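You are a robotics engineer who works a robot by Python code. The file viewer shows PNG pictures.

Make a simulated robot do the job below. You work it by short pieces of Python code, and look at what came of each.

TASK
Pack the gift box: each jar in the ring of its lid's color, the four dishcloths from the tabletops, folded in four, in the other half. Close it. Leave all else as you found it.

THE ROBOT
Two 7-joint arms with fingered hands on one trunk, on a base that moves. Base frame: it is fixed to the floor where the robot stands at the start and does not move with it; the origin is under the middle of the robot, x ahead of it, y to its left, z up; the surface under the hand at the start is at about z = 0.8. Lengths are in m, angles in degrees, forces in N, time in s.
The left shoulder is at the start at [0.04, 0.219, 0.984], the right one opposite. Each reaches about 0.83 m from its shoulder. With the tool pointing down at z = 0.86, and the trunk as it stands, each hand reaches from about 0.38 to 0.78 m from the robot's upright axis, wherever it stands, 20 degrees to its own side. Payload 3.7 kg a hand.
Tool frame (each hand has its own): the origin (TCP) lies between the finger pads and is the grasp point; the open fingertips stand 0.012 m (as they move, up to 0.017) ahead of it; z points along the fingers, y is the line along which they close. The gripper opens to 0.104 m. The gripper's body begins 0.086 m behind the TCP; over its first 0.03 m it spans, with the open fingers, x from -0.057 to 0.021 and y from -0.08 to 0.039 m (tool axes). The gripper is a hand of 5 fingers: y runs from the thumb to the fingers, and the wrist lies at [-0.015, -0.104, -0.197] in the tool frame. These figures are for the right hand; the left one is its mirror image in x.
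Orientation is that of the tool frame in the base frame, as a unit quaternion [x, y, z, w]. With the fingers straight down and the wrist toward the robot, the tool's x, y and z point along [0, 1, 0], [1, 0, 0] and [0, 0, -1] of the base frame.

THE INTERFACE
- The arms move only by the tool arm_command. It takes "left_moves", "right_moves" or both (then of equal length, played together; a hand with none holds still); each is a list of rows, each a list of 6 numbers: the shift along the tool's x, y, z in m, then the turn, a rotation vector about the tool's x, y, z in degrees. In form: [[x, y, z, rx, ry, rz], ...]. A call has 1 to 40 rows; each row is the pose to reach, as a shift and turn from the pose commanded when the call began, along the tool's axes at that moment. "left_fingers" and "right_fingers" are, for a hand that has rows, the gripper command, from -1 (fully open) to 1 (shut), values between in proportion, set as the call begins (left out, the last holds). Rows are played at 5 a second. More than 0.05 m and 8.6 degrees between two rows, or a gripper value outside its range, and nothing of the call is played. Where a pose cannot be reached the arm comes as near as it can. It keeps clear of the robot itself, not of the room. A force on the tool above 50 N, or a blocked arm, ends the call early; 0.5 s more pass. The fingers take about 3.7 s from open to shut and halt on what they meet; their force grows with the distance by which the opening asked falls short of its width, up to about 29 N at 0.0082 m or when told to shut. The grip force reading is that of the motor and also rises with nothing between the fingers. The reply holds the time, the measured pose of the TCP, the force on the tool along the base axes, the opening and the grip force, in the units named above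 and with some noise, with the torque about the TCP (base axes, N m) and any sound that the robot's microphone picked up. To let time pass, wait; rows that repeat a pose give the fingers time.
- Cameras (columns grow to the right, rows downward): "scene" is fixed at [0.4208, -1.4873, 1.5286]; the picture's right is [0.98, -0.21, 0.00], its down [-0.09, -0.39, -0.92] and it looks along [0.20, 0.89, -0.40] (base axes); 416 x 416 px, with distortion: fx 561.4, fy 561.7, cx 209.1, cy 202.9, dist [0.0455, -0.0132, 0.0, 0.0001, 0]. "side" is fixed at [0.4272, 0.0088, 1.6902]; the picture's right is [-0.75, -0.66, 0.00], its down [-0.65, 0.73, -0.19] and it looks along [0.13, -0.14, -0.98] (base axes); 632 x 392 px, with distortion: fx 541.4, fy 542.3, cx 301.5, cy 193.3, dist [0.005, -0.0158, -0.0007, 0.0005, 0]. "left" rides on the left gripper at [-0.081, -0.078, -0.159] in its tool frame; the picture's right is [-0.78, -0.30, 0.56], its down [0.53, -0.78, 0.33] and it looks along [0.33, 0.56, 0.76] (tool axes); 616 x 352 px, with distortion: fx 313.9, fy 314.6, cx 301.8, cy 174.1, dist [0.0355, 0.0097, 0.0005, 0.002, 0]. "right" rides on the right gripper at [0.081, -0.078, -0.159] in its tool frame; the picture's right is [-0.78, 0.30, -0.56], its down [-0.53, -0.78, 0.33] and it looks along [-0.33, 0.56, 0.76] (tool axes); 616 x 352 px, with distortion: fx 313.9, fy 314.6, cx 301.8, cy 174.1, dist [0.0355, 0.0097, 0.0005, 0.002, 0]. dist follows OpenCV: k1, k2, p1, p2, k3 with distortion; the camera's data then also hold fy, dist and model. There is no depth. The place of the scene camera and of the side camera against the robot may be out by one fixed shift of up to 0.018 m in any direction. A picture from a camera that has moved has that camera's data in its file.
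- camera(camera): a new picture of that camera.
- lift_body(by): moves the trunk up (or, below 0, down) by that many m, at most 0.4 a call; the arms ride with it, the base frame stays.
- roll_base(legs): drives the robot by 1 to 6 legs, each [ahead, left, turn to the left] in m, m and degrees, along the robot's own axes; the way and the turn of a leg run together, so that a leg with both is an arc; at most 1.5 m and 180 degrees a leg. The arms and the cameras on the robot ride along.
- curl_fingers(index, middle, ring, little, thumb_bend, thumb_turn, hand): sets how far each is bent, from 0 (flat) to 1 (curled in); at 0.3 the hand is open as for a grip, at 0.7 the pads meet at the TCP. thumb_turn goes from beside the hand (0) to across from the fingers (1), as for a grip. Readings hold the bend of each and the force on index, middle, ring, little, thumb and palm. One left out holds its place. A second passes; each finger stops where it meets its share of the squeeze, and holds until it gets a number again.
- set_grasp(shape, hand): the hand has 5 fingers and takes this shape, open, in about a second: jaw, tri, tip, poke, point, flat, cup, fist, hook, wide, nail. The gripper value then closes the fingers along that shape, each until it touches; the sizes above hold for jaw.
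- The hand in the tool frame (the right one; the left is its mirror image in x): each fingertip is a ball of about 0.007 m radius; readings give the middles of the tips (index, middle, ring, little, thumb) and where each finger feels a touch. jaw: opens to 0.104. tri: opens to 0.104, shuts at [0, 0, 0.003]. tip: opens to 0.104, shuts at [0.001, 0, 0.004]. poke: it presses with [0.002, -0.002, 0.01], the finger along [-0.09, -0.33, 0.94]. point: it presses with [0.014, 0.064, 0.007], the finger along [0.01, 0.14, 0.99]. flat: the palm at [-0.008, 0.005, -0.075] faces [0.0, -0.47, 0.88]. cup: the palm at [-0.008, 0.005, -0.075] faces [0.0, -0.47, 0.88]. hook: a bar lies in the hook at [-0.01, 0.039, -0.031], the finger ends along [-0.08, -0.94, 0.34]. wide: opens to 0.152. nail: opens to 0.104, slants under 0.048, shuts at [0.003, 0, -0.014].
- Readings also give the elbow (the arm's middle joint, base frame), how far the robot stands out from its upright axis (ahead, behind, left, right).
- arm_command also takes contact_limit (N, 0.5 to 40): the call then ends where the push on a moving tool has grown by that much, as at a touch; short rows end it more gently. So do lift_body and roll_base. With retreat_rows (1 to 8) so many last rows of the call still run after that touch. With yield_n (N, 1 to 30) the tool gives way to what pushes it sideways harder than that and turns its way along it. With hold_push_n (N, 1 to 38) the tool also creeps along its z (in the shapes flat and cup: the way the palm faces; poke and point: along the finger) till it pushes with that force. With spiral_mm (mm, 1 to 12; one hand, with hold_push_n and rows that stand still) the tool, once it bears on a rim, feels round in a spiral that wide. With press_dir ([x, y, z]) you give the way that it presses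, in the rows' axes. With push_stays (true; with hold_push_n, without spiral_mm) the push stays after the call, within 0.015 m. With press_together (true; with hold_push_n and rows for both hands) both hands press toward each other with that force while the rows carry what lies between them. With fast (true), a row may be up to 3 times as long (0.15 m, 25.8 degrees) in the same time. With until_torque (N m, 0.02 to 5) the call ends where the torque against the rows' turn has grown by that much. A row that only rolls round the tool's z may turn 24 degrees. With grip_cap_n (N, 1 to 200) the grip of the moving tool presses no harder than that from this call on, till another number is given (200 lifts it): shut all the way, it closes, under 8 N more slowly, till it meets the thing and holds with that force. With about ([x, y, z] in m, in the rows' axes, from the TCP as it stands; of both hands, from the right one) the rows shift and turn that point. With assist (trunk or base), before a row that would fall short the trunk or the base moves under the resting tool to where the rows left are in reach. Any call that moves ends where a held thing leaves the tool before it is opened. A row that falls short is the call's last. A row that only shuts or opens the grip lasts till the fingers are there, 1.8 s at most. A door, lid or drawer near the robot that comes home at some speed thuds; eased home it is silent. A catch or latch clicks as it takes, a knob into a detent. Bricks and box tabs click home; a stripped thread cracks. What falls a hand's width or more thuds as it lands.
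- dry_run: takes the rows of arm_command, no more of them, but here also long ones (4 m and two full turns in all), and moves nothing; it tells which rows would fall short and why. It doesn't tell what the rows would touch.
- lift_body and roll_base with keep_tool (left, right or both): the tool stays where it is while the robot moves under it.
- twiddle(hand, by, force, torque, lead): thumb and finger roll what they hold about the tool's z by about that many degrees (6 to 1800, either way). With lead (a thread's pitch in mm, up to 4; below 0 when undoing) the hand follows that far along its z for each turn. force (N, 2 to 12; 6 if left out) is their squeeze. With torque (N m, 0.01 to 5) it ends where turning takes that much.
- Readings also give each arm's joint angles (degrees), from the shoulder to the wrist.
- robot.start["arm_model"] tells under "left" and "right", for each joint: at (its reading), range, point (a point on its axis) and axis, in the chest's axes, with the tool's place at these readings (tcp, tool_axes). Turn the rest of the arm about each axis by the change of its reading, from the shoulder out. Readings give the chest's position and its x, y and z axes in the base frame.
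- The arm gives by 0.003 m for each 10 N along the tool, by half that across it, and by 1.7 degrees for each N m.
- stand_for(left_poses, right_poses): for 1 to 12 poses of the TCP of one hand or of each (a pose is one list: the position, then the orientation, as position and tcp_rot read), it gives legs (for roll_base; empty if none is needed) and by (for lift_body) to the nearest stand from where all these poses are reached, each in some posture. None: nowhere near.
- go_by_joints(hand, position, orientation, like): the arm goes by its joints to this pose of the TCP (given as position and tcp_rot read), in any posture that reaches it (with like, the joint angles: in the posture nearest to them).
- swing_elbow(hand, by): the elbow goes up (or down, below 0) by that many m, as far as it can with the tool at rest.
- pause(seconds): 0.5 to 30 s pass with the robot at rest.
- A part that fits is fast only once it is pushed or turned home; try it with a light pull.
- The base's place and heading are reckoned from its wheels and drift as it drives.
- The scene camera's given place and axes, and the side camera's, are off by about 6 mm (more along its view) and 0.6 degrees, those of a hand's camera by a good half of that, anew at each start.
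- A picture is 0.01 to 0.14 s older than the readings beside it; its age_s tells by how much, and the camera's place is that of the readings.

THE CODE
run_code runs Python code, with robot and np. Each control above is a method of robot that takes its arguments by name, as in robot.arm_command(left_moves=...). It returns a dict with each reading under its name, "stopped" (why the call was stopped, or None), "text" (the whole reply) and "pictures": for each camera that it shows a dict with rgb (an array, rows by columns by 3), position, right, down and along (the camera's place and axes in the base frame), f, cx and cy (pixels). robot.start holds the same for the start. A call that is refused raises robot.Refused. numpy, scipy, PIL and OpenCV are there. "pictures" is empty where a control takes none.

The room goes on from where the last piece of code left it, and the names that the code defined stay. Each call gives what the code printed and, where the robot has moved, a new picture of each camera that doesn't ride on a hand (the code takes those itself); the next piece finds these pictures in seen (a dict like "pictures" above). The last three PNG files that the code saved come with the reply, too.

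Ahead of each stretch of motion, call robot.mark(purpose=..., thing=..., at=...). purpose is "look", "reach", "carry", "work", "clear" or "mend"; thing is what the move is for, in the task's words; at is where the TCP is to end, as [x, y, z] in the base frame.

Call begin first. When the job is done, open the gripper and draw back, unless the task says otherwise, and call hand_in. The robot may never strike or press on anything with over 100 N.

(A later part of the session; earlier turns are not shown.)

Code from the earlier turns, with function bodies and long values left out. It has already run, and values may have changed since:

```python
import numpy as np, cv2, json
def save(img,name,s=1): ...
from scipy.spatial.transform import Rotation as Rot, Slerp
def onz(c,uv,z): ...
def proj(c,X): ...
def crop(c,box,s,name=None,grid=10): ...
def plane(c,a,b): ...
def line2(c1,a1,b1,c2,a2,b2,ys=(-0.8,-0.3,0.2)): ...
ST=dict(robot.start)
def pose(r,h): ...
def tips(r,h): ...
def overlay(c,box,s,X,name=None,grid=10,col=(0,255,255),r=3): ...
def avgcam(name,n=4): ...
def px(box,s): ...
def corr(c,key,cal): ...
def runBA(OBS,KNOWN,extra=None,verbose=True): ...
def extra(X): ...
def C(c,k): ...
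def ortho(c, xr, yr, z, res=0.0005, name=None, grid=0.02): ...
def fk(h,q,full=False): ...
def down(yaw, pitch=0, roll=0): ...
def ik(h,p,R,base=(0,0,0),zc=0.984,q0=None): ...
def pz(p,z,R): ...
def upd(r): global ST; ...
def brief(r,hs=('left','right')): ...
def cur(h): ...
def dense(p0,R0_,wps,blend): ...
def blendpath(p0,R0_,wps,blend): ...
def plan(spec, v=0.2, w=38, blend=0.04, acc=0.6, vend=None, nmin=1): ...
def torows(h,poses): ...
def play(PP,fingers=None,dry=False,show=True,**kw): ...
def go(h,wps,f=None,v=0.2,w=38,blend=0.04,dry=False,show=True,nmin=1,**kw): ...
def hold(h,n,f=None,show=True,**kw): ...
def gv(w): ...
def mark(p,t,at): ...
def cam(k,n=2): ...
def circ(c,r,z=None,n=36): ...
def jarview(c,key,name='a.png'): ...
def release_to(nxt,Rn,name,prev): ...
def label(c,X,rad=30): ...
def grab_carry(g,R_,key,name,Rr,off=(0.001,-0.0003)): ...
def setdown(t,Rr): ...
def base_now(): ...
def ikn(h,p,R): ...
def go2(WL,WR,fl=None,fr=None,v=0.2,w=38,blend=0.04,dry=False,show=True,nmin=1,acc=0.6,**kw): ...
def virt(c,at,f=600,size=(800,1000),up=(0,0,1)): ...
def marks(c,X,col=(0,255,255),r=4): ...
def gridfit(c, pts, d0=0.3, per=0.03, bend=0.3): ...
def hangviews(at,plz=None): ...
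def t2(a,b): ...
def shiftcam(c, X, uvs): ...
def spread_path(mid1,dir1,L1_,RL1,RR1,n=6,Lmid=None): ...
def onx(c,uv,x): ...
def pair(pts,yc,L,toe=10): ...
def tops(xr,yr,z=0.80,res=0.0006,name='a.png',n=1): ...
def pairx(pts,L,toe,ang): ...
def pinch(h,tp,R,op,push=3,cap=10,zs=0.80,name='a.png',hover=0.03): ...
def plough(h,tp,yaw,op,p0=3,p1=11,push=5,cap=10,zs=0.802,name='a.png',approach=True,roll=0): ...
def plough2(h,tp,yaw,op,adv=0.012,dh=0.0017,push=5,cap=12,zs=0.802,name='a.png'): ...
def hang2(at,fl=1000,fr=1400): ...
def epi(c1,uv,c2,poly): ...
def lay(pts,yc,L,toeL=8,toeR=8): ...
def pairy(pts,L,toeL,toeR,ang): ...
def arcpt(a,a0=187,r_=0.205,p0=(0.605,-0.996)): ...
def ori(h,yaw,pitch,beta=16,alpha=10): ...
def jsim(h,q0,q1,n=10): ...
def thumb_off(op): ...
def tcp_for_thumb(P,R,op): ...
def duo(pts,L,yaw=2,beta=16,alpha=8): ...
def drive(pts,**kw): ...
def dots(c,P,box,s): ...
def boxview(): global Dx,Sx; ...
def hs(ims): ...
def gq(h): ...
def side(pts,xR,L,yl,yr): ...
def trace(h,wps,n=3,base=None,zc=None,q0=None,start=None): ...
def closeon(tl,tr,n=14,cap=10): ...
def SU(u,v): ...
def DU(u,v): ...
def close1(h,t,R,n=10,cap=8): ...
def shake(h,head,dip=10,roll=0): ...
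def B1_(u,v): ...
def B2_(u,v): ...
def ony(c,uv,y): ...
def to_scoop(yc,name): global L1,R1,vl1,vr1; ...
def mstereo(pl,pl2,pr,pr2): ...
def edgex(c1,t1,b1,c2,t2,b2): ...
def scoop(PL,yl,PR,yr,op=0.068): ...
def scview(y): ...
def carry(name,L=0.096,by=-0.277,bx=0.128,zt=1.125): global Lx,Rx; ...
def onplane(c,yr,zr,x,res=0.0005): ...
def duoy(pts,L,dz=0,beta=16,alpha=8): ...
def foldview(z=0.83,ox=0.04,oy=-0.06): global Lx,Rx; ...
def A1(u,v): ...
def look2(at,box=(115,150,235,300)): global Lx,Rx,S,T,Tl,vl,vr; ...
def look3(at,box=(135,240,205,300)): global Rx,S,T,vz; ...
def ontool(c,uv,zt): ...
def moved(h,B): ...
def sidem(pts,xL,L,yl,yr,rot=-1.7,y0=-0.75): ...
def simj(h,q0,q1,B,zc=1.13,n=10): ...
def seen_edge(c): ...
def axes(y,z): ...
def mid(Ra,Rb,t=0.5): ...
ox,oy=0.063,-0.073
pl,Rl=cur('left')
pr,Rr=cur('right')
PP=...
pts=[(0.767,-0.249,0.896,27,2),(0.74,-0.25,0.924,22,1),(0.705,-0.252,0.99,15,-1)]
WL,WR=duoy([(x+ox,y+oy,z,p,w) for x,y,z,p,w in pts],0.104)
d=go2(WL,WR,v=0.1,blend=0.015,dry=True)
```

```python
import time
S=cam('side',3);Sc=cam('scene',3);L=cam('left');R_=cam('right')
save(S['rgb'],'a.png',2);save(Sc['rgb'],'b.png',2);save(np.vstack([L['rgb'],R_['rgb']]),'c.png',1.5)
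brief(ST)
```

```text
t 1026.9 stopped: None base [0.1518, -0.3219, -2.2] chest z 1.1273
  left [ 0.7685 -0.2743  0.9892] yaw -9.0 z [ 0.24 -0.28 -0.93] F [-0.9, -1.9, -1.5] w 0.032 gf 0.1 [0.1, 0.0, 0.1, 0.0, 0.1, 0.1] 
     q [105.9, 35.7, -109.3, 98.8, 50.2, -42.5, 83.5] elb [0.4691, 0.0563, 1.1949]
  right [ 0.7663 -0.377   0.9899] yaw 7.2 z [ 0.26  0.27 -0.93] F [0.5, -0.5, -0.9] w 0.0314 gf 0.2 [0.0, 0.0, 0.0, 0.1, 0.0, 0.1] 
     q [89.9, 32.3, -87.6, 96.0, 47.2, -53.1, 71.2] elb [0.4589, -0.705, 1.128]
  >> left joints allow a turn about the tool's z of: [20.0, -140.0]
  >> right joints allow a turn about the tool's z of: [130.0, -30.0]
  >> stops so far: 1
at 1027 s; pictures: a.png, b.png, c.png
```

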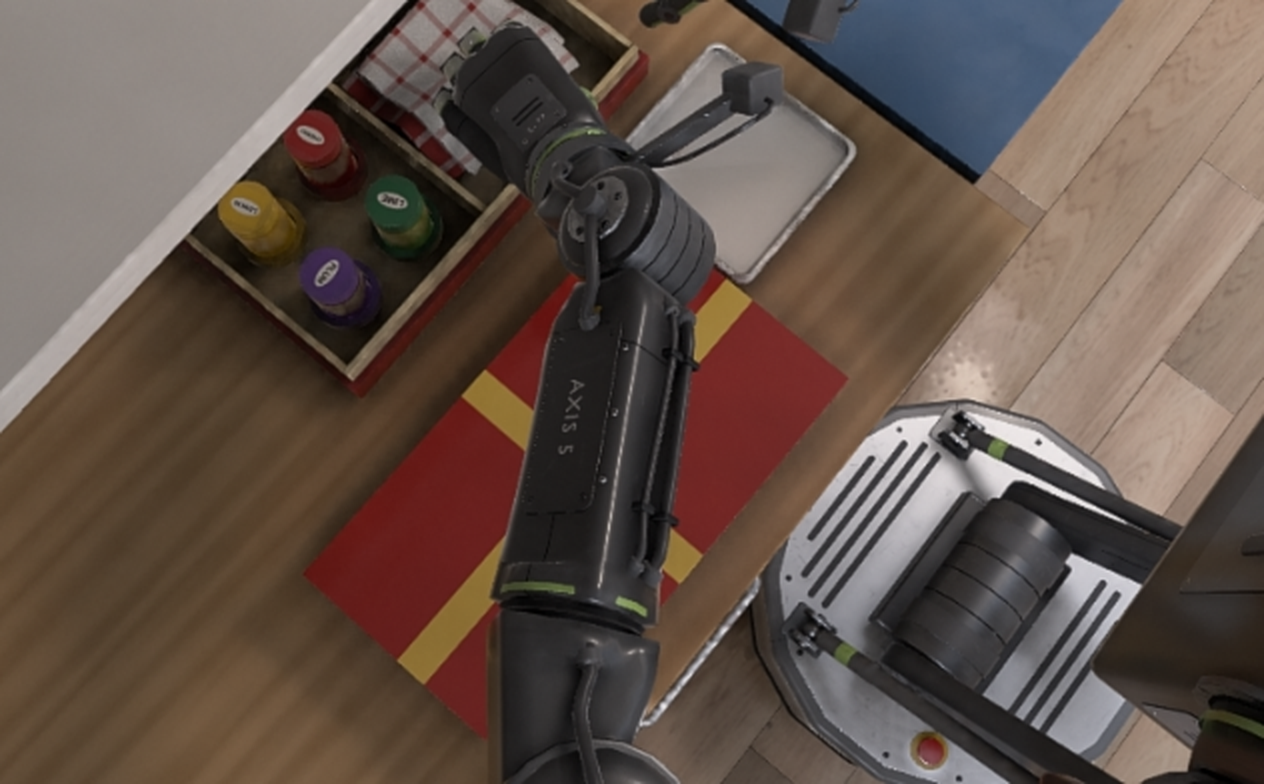

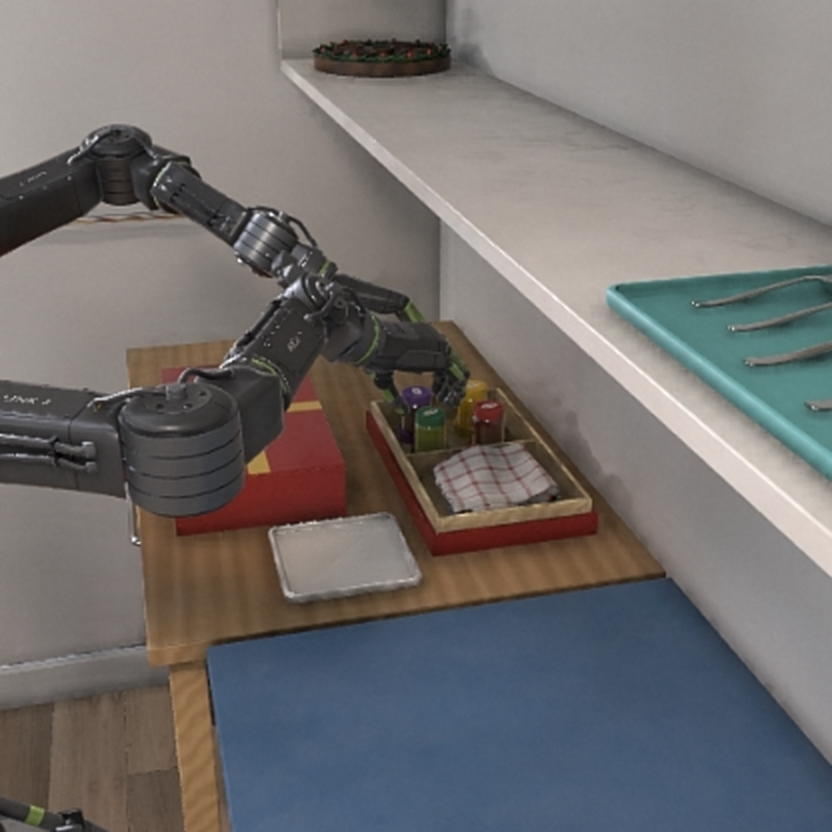

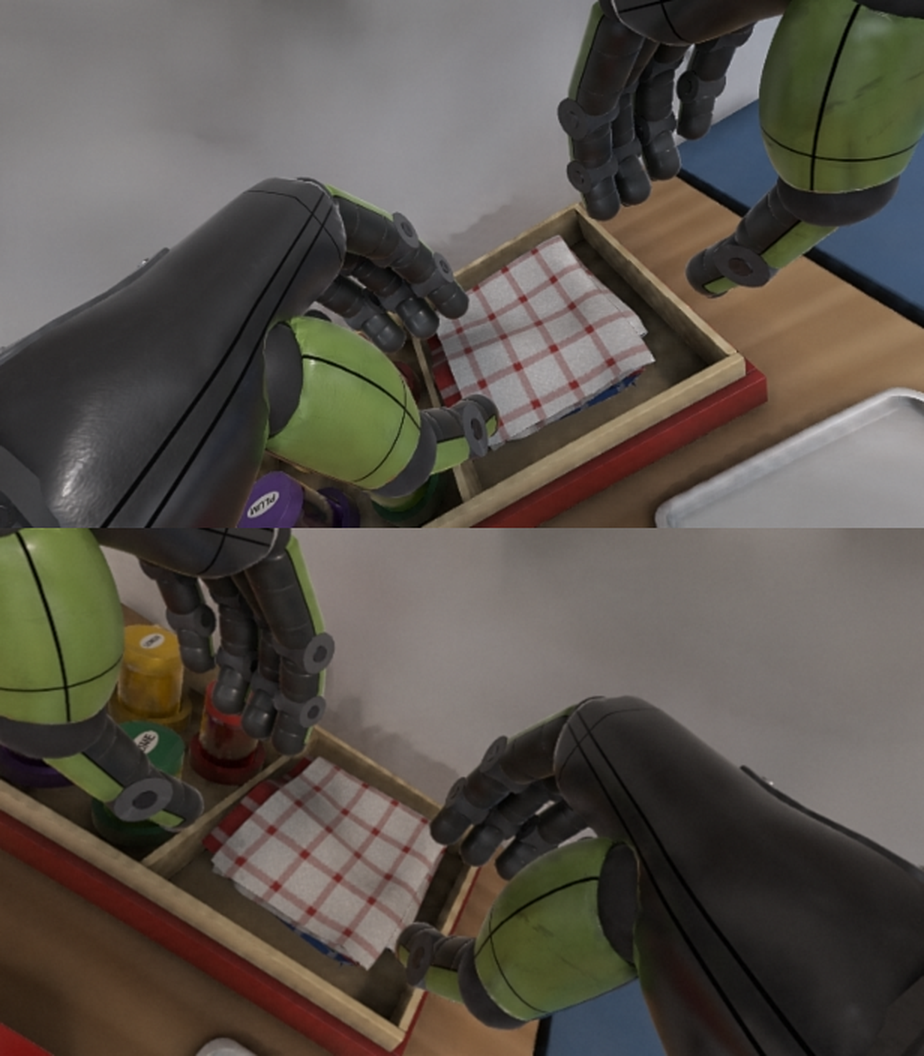

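```python
def f2o(p):
    p=np.array(p,float);c=np.array([0.808,-0.157,0]);return Rot.from_euler('z',-4.2,degrees=True).apply(p-c)+c+[0.063,-0.073,0]
KN=f2o([0.51,-0.04,0.90]);BC=f2o([0.808,-0.157,0.93]);print(KN,BC,base_now(),ST['chest position'])
for yaw in(0,-15,-30):
  for pit in (0,6,12):
    print('yaw',yaw,'pit',pit)
    R=down(yaw,pit)
    trace('left',[(KN+[0,0,0.07],R),(KN,R),(KN+[0,0,0.09],R),(BC+[0,0,0.06],R),(BC,R)],2)
    print('   wrist',(BC+[0,0,0.06]+R.apply([0.015,-0.104,-0.197])).round(3))
for yaw,pit in((35,25),(45,20),(25,25)):
    trace('right',[(np.array([0.68,-0.56,0.93]),down(yaw,pit))],3)
```

```text
[ 0.5824 -0.0915  0.9   ] [ 0.871 -0.23   0.93 ] (0.1578, -0.3214, np.float64(-2.1548138882171104)) [0.1578, -0.3214, 1.1273]
yaw 0 pit 0
left [ 0.582 -0.091  0.97 ] [ 121.   68. -116.  134.   65.  -71.   73.] 0 [0.34 0.18 1.19]
left [ 0.582 -0.091  0.9  ] [ 111.   67. -121.  134.   50.  -65.   80.] 0 [0.35 0.18 1.17]
left [ 0.582 -0.091  0.99 ] [ 123.   68. -113.  133.   69.  -73.   71.] 0 [0.33 0.18 1.19]
left [ 0.871 -0.23   0.99 ] [ 101.   13. -103.   47.   82.  -60.   41.] 0 [ 0.51 -0.06  1.18]
left [ 0.871 -0.23   0.93 ] [  96.   13. -105.   48.   78.  -55.   45.] 0 [ 0.52 -0.06  1.16]
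   wrist [ 0.767 -0.215  1.187]
yaw 0 pit 6
left [ 0.582 -0.091  0.97 ] [ 119.   70. -116.  138.   56.  -71.   77.] 0 [0.33 0.19 1.18]
left [ 0.582 -0.091  0.9  ] [ 109.   69. -122.  138.   40.  -66.   85.] 0 [0.34 0.18 1.16]
left [ 0.582 -0.091  0.99 ] [ 122.   70. -114.  138.   61.  -72.   75.] 0 [0.33 0.18 1.19]
left [ 0.871 -0.23   0.99 ] [ 102.   17. -105.   57.   74.  -56.   51.] 0 [ 0.51 -0.04  1.19]
left [ 0.871 -0.23   0.93 ] [  97.   17. -107.   58.   69.  -51.   56.] 0 [ 0.51 -0.04  1.16]
   wrist [ 0.747 -0.215  1.175]
yaw 0 pit 12
left [ 0.582 -0.091  0.97 ] [ 142.   64. -144.  141.   47.  -61.   89.] 4.0 [0.32 0.17 1.23]
left [ 0.582 -0.091  0.9  ] [ 124.   64. -144.  141.   26.  -62.  100.] 3.8 [0.35 0.17 1.2 ]
left [ 0.582 -0.091  0.99 ] [ 146.   64. -144.  141.   52.  -61.   87.] 4.2 [0.31 0.17 1.24]
left [ 0.871 -0.23   0.99 ] [ 110.   16. -124.   65.   75.  -44.   66.] 0 [ 0.5  -0.04  1.23]
left [ 0.871 -0.23   0.93 ] [ 105.   16. -126.   65.   68.  -40.   73.] 0 [ 0.51 -0.04  1.2 ]
   wrist [ 0.728 -0.215  1.161]
yaw -15 pit 0
left [ 0.582 -0.091  0.97 ] [ 121.   72. -116.  131.   71.  -62.   52.] 0 [0.32 0.19 1.18]
left [ 0.582 -0.091  0.9  ] [ 111.   72. -121.  132.   56.  -54.   59.] 0 [0.33 0.19 1.16]
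left [ 0.582 -0.091  0.99 ] [ 123.   72. -113.  131.   75.  -64.   50.] 0 [0.32 0.19 1.18]
left [ 0.871 -0.23   0.99 ] [ 100.   15. -101.   45.   91.  -56.   20.] 0 [ 0.51 -0.05  1.18]
left [ 0.871 -0.23   0.93 ] [  95.   16. -103.   47.   88.  -50.   23.] 0 [ 0.52 -0.05  1.15]
   wrist [ 0.774 -0.189  1.187]
yaw -15 pit 6
left [ 0.582 -0.091  0.97 ] [ 119.   76. -115.  135.   63.  -59.   55.] 0 [0.3  0.2  1.17]
left [ 0.582 -0.091  0.9  ] [ 108.   75. -121.  135.   46.  -52.   63.] 0 [0.31 0.2  1.15]
left [ 0.582 -0.091  0.99 ] [ 121.   76. -113.  135.   67.  -61.   53.] 0 [0.3  0.2  1.17]
left [ 0.871 -0.23   0.99 ] [ 100.   20. -102.   56.   83.  -49.   29.] 0 [ 0.51 -0.02  1.18]
left [ 0.871 -0.23   0.93 ] [  95.   20. -104.   57.   79.  -44.   33.] 0 [ 0.51 -0.02  1.15]
   wrist [ 0.755 -0.183  1.175]
yaw -15 pit 12
left [ 0.582 -0.091  0.97 ] [ 117.   80. -115.  139.   54.  -56.   59.] 0 [0.28 0.2  1.15]
left [ 0.582 -0.091  0.9  ] [ 105.   79. -121.  138.   34.  -50.   69.] 0 [0.3  0.2  1.14]
left [ 0.582 -0.091  0.99 ] [ 119.   80. -112.  139.   59.  -58.   56.] 0 [0.28 0.2  1.16]
left [ 0.871 -0.23   0.99 ] [ 100.   24. -103.   64.   74.  -44.   39.] 0 [ 0.5  -0.    1.18]
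left [ 0.871 -0.23   0.93 ] [  95.   24. -105.   64.   68.  -39.   44.] 0 [ 0.51 -0.    1.15]
   wrist [ 0.737 -0.179  1.161]
yaw -30 pit 0
left [ 0.582 -0.091  0.97 ] [ 119.   75. -114.  127.   82.  -55.   28.] 0 [0.31 0.19 1.17]
left [ 0.582 -0.091  0.9  ] [ 110.   75. -119.  128.   68.  -46.   33.] 0 [0.31 0.19 1.15]
left [ 0.582 -0.091  0.99 ] [ 121.   75. -112.  127.   85.  -58.   27.] 0 [0.31 0.19 1.17]
left [ 0.871 -0.23   0.99 ] [ 98.  14. -98.  38. 103. -56.  -5.] 0 [ 0.52 -0.06  1.17]
left [ 0.871 -0.23   0.93 ] [  93.   15. -100.   40.  101.  -50.   -4.] 0 [ 0.52 -0.05  1.14]
   wrist [ 0.788 -0.165  1.187]
yaw -30 pit 6
left [ 0.582 -0.091  0.97 ] [ 119.   79. -115.  131.   77.  -50.   29.] 0 [0.29 0.2  1.16]
left [ 0.582 -0.091  0.9  ] [ 109.   79. -121.  130.   61.  -41.   36.] 0 [0.29 0.2  1.14]
left [ 0.582 -0.091  0.99 ] [ 121.   79. -113.  130.   80.  -53.   28.] 0 [0.29 0.2  1.16]
left [ 0.871 -0.23   0.99 ] [ 98.  20. -99.  50.  99. -48.   1.] 0 [ 0.51 -0.02  1.17]
left [ 0.871 -0.23   0.93 ] [  93.   21. -101.   51.   97.  -42.    2.] 0 [ 0.51 -0.02  1.14]
   wrist [ 0.771 -0.155  1.175]
yaw -30 pit 12
left [ 0.582 -0.091  0.97 ] [ 117.   84. -115.  133.   70.  -45.   31.] 0 [0.27 0.21 1.14]
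left [ 0.582 -0.091  0.9  ] [ 107.   83. -121.  132.   52.  -35.   40.] 0 [0.27 0.21 1.13]
left [ 0.582 -0.091  0.99 ] [ 119.   84. -112.  133.   75.  -48.   29.] 0 [0.27 0.21 1.15]
left [ 0.871 -0.23   0.99 ] [ 97.  25. -98.  58.  93. -40.   7.] 0 [0.5  0.   1.16]
left [ 0.871 -0.23   0.93 ] [  92.   25. -100.   58.   90.  -34.    8.] 0 [0.5  0.   1.13]
   wrist [ 0.755 -0.146  1.161]
right [ 0.68 -0.56  0.93] [  89.   70. -101.  110.   76.  -17.   11.] 0 [ 0.31 -0.84  1.12]
right [ 0.68 -0.56  0.93] [ 78.  67. -83. 102. 104. -32. -24.] 0 [ 0.32 -0.83  1.1 ]
right [ 0.68 -0.56  0.93] [ 85.  70. -97. 116.  42. -26.  49.] 0 [ 0.31 -0.84  1.12]
at 1027 s; pictures: none, as the robot has not moved
```

```python
RK=down(-15,6)
WL=[(np.array([0.578,-0.093,0.975]),RK)];WR=[(np.array([0.69,-0.55,0.94]),down(35,25))]
r=play(plan({'left':WL,'right':WR}),dry=True)
assert 'every row' in r['text']
mark('reach','box lid knob',WL[0][0])
r=play(plan({'left':WL,'right':WR}),{'left':gv(0.07),'right':-1})
S=cam('side',3);Sc=cam('scene',3);L=cam('left',3);R_=cam('right',3)
save(S['rgb'],'a.png',2);save(Sc['rgb'],'b.png',2);save(np.vstack([L['rgb'],R_['rgb']]),'c.png',2)
```

```text
9 every row is in reach
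left fingertips at the last pose, as now bent (base frame): [[0.599, -0.105, 0.973], [0.603, -0.089, 0.973], [0.607, -0.073, 0.977], [0.612, -0.058, 0.99], [0.555, -0.088, 0.969]]
right fingertips at the last pose, as now bent (base frame): [[0.704, -0.532, 0.946], [0.714, -0.546, 0.946], [0.722, -0.56, 0.949], [0.729, -0.574, 0.961], [0.673, -0.562, 0.927]]
t 1029.2 stopped: None base [0.1518, -0.3219, -2.2] chest z 1.1294
  left [ 0.5778 -0.0938  0.9748] yaw -14.8 z [ 0.1  -0.03 -0.99] F [-0.7, -2.1, -1.1] w 0.0693 gf 0.0 [0.0, 0.0, 0.0, 0.1, 0.0, 0.0] 
     q [121.5, 76.4, -116.9, 136.5, 62.9, -59.3, 56.0] elb [0.2971, 0.197, 1.1701]
  right [ 0.6896 -0.5507  0.9399] yaw 34.9 z [ 0.35  0.24 -0.91] F [0.2, -0.3, -1.2] w 0.0983 gf 0.1 [0.1, 0.0, 0.0, 0.0, 0.0, 0.0] 
     q [90.6, 67.4, -101.1, 108.9, 72.9, -18.5, 15.2] elb [0.3151, -0.8321, 1.1279]
  >> left joints allow a turn about the tool's z of: [220.0, -130.0]
  >> right joints allow a turn about the tool's z of: [0.0, 0.0]
  >> stops so far: 1
at 1029 s; pictures: scene, side, a.png, b.png, c.png
```

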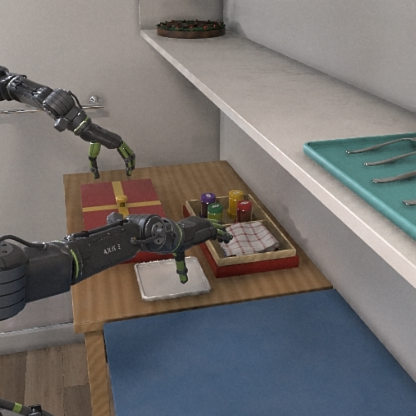

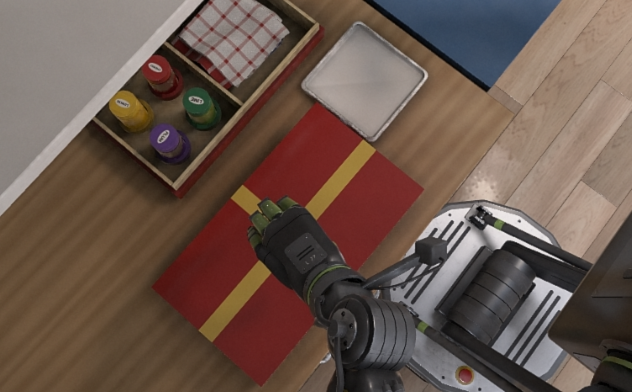

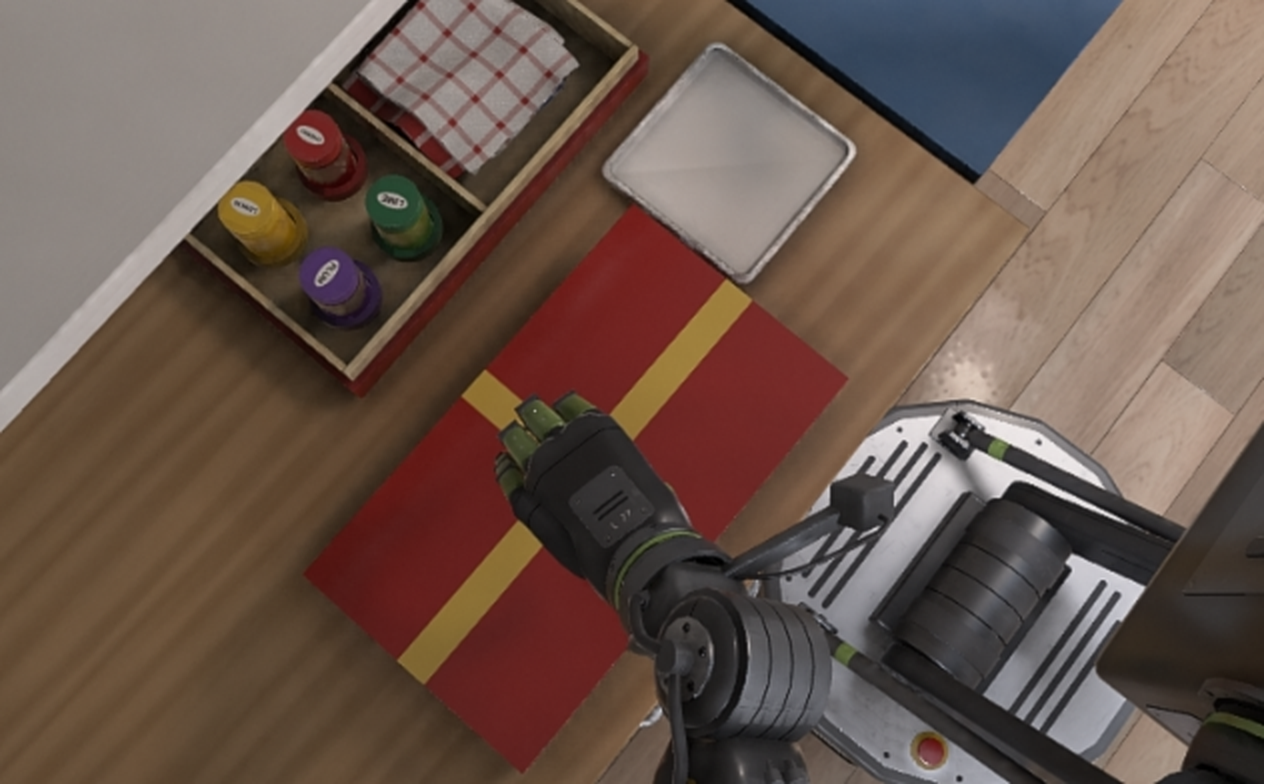

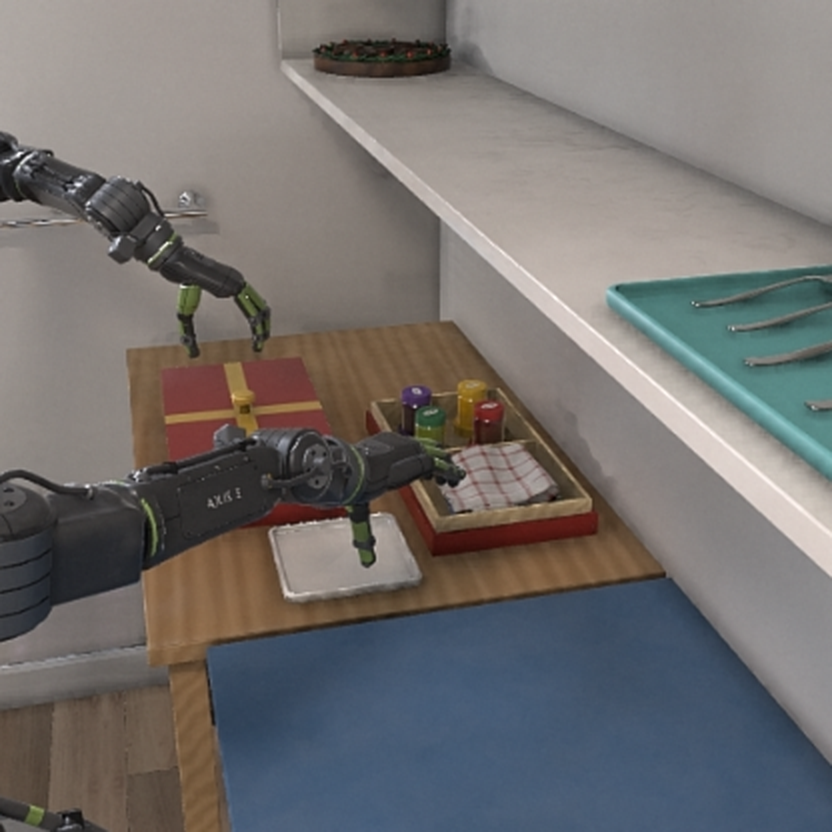

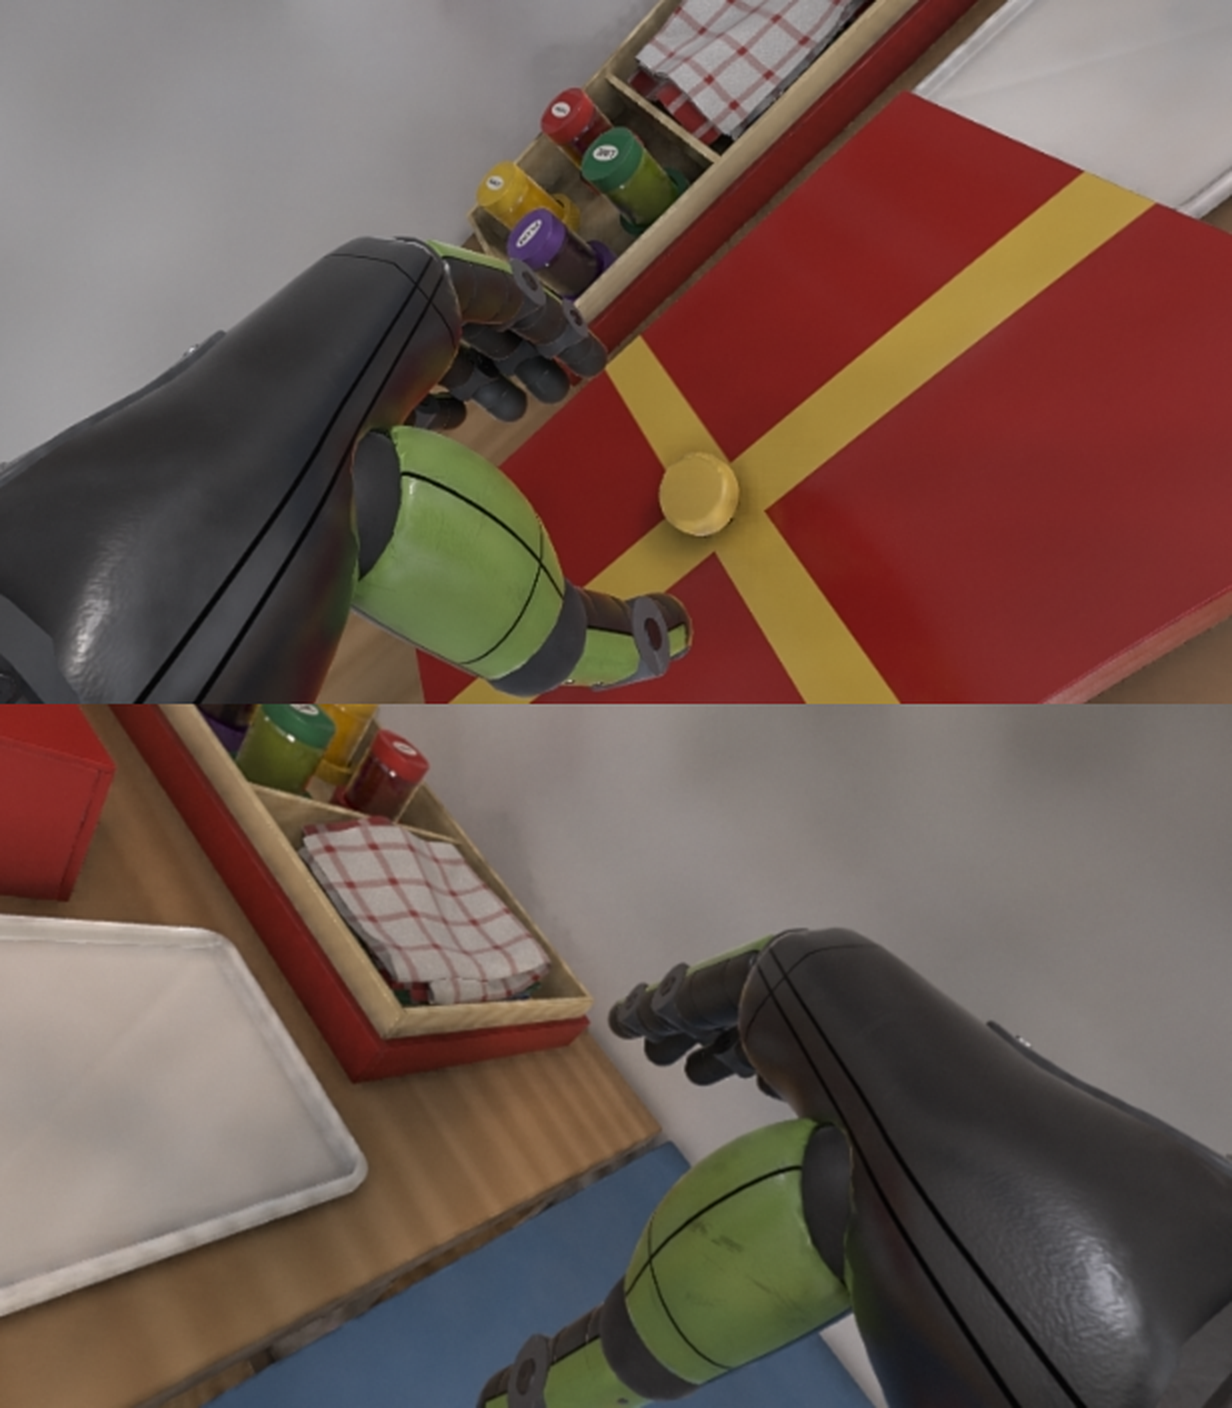

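```python
S0,Sc0,L0,R0c=S,Sc,L,R_
Sc8=cam('scene',8)
a=crop(L,(315,210,395,290),8,grid=5);b=crop(Sc8,(102,183,142,223),16,grid=5)
save(np.hstack([a,b]),'a.png')
ortho(L,(0.45,0.72),(-0.32,0.02),0.875,0.0004,'b.png')
ortho(S,(0.37,0.66),(-0.26,0.18),0.875,0.0004,'c.png')
```

```text
at 1029 s; pictures: a.png, b.png, c.png
```

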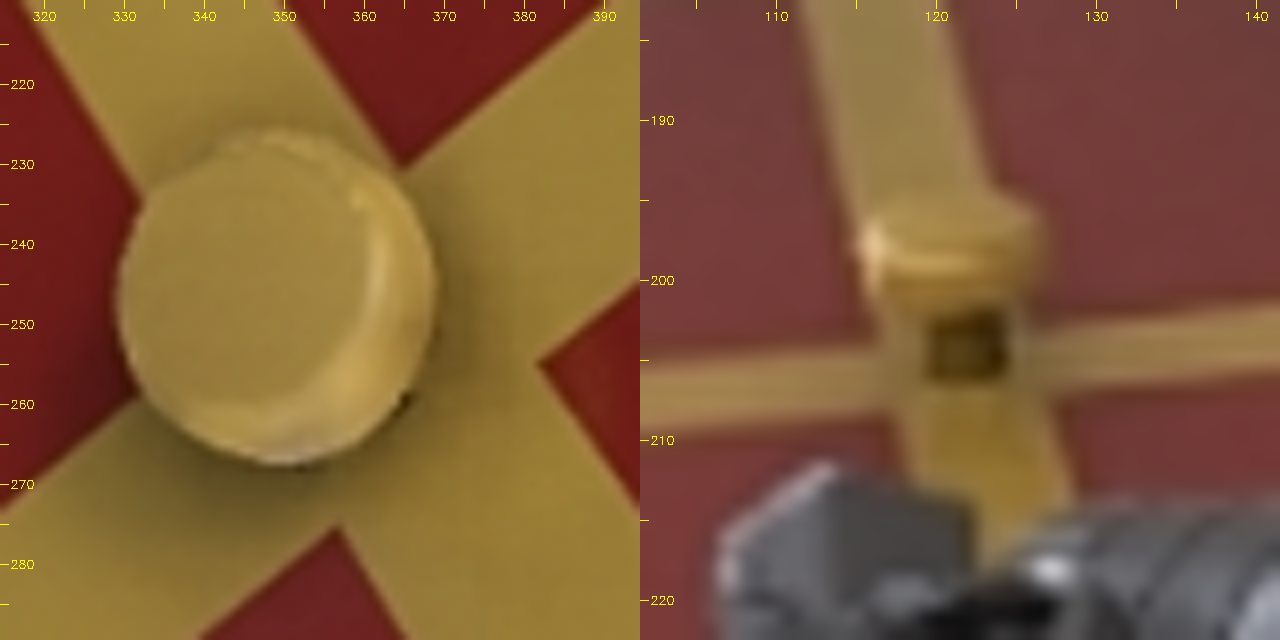

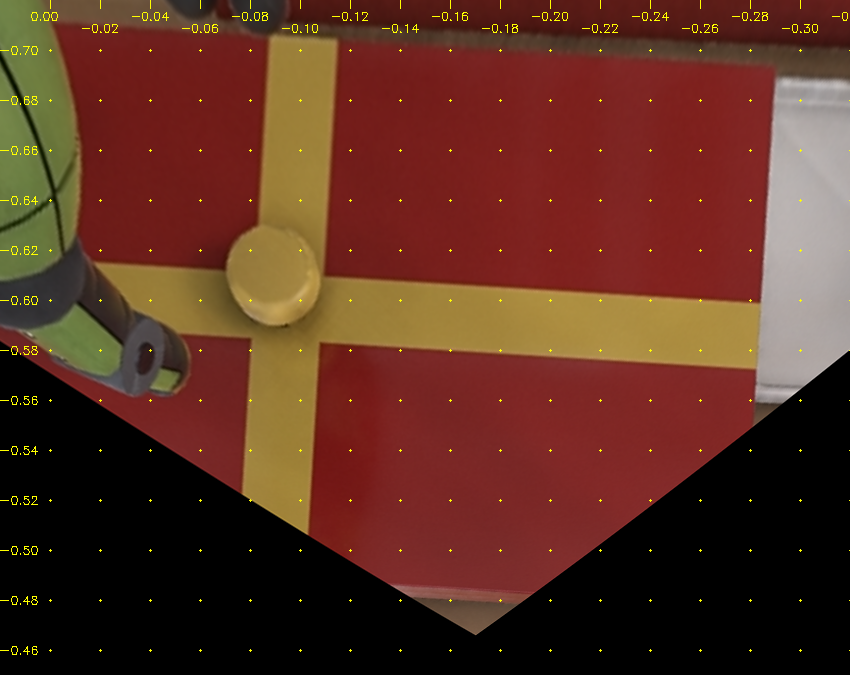

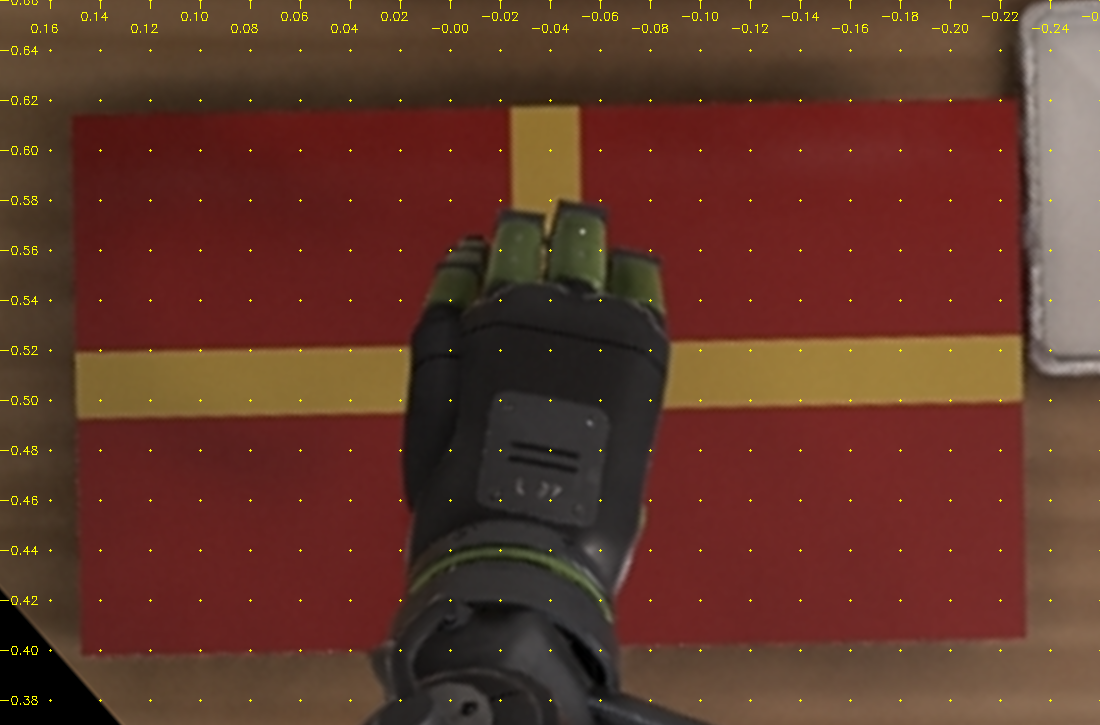

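```python
S0=cam('side',8);L0=cam('left',5);R0c=cam('right',5)
def gam(im,g=0.7): return (255*(im/255.)**g).astype(np.uint8)
a=crop(S0,(155,165,205,205),12,grid=5);b=crop(S0,(295,10,345,50),12,grid=5);c=crop(S0,(80,100,130,140),12,grid=5);d=crop(S0,(220,85,270,125),12,grid=5)
save(gam(np.vstack([np.hstack([a,b]),np.hstack([c,d])])),'a.png')
a=crop(R0c,(160,135,310,200),8,grid=5);b=crop(R0c,(0,0,150,105),8,grid=5)
save(gam(np.vstack([a,b])),'b.png')
im=L0['rgb'].copy();T=tips(ST,'left');print(T,ST['left_fingertips'])
im=cv2.resize(im,None,fx=3,fy=3,interpolation=cv2.INTER_CUBIC)
for t,uv in zip(T,proj(L0,T)):
    r_=0.007*314/((t-L0['position'])@L0['along'])*3;cv2.circle(im,(int(uv[0]*3+1),int(uv[1]*3+1)),int(r_),(0,255,255),1)
save(gam(im[:,550:1550]),'c.png')
print((onz(L0,(364.7,231),0.875)+onz(L0,(356.5,275.5),0.875))/2, onz(L0,(345,243.5),0.904),L0['position'])
```

```text
[[ 0.6173 -0.11    0.9758]
 [ 0.6211 -0.0942  0.9752]
 [ 0.6253 -0.0789  0.9786]
 [ 0.6293 -0.0628  0.9929]
 [ 0.5365 -0.0832  0.9671]] [[-0.0056, 0.0422, 0.0036], [0.0107, 0.0418, 0.0042], [0.0266, 0.0423, 0.0008], [0.0432, 0.0436, -0.0134], [-0.0003, -0.0432, 0.0031]]
[ 0.5973 -0.0947  0.875 ] [ 0.5968 -0.0955  0.904 ] [ 0.4664 -0.151   1.1222]
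at 1029 s; pictures: a.png, b.png, c.png
```

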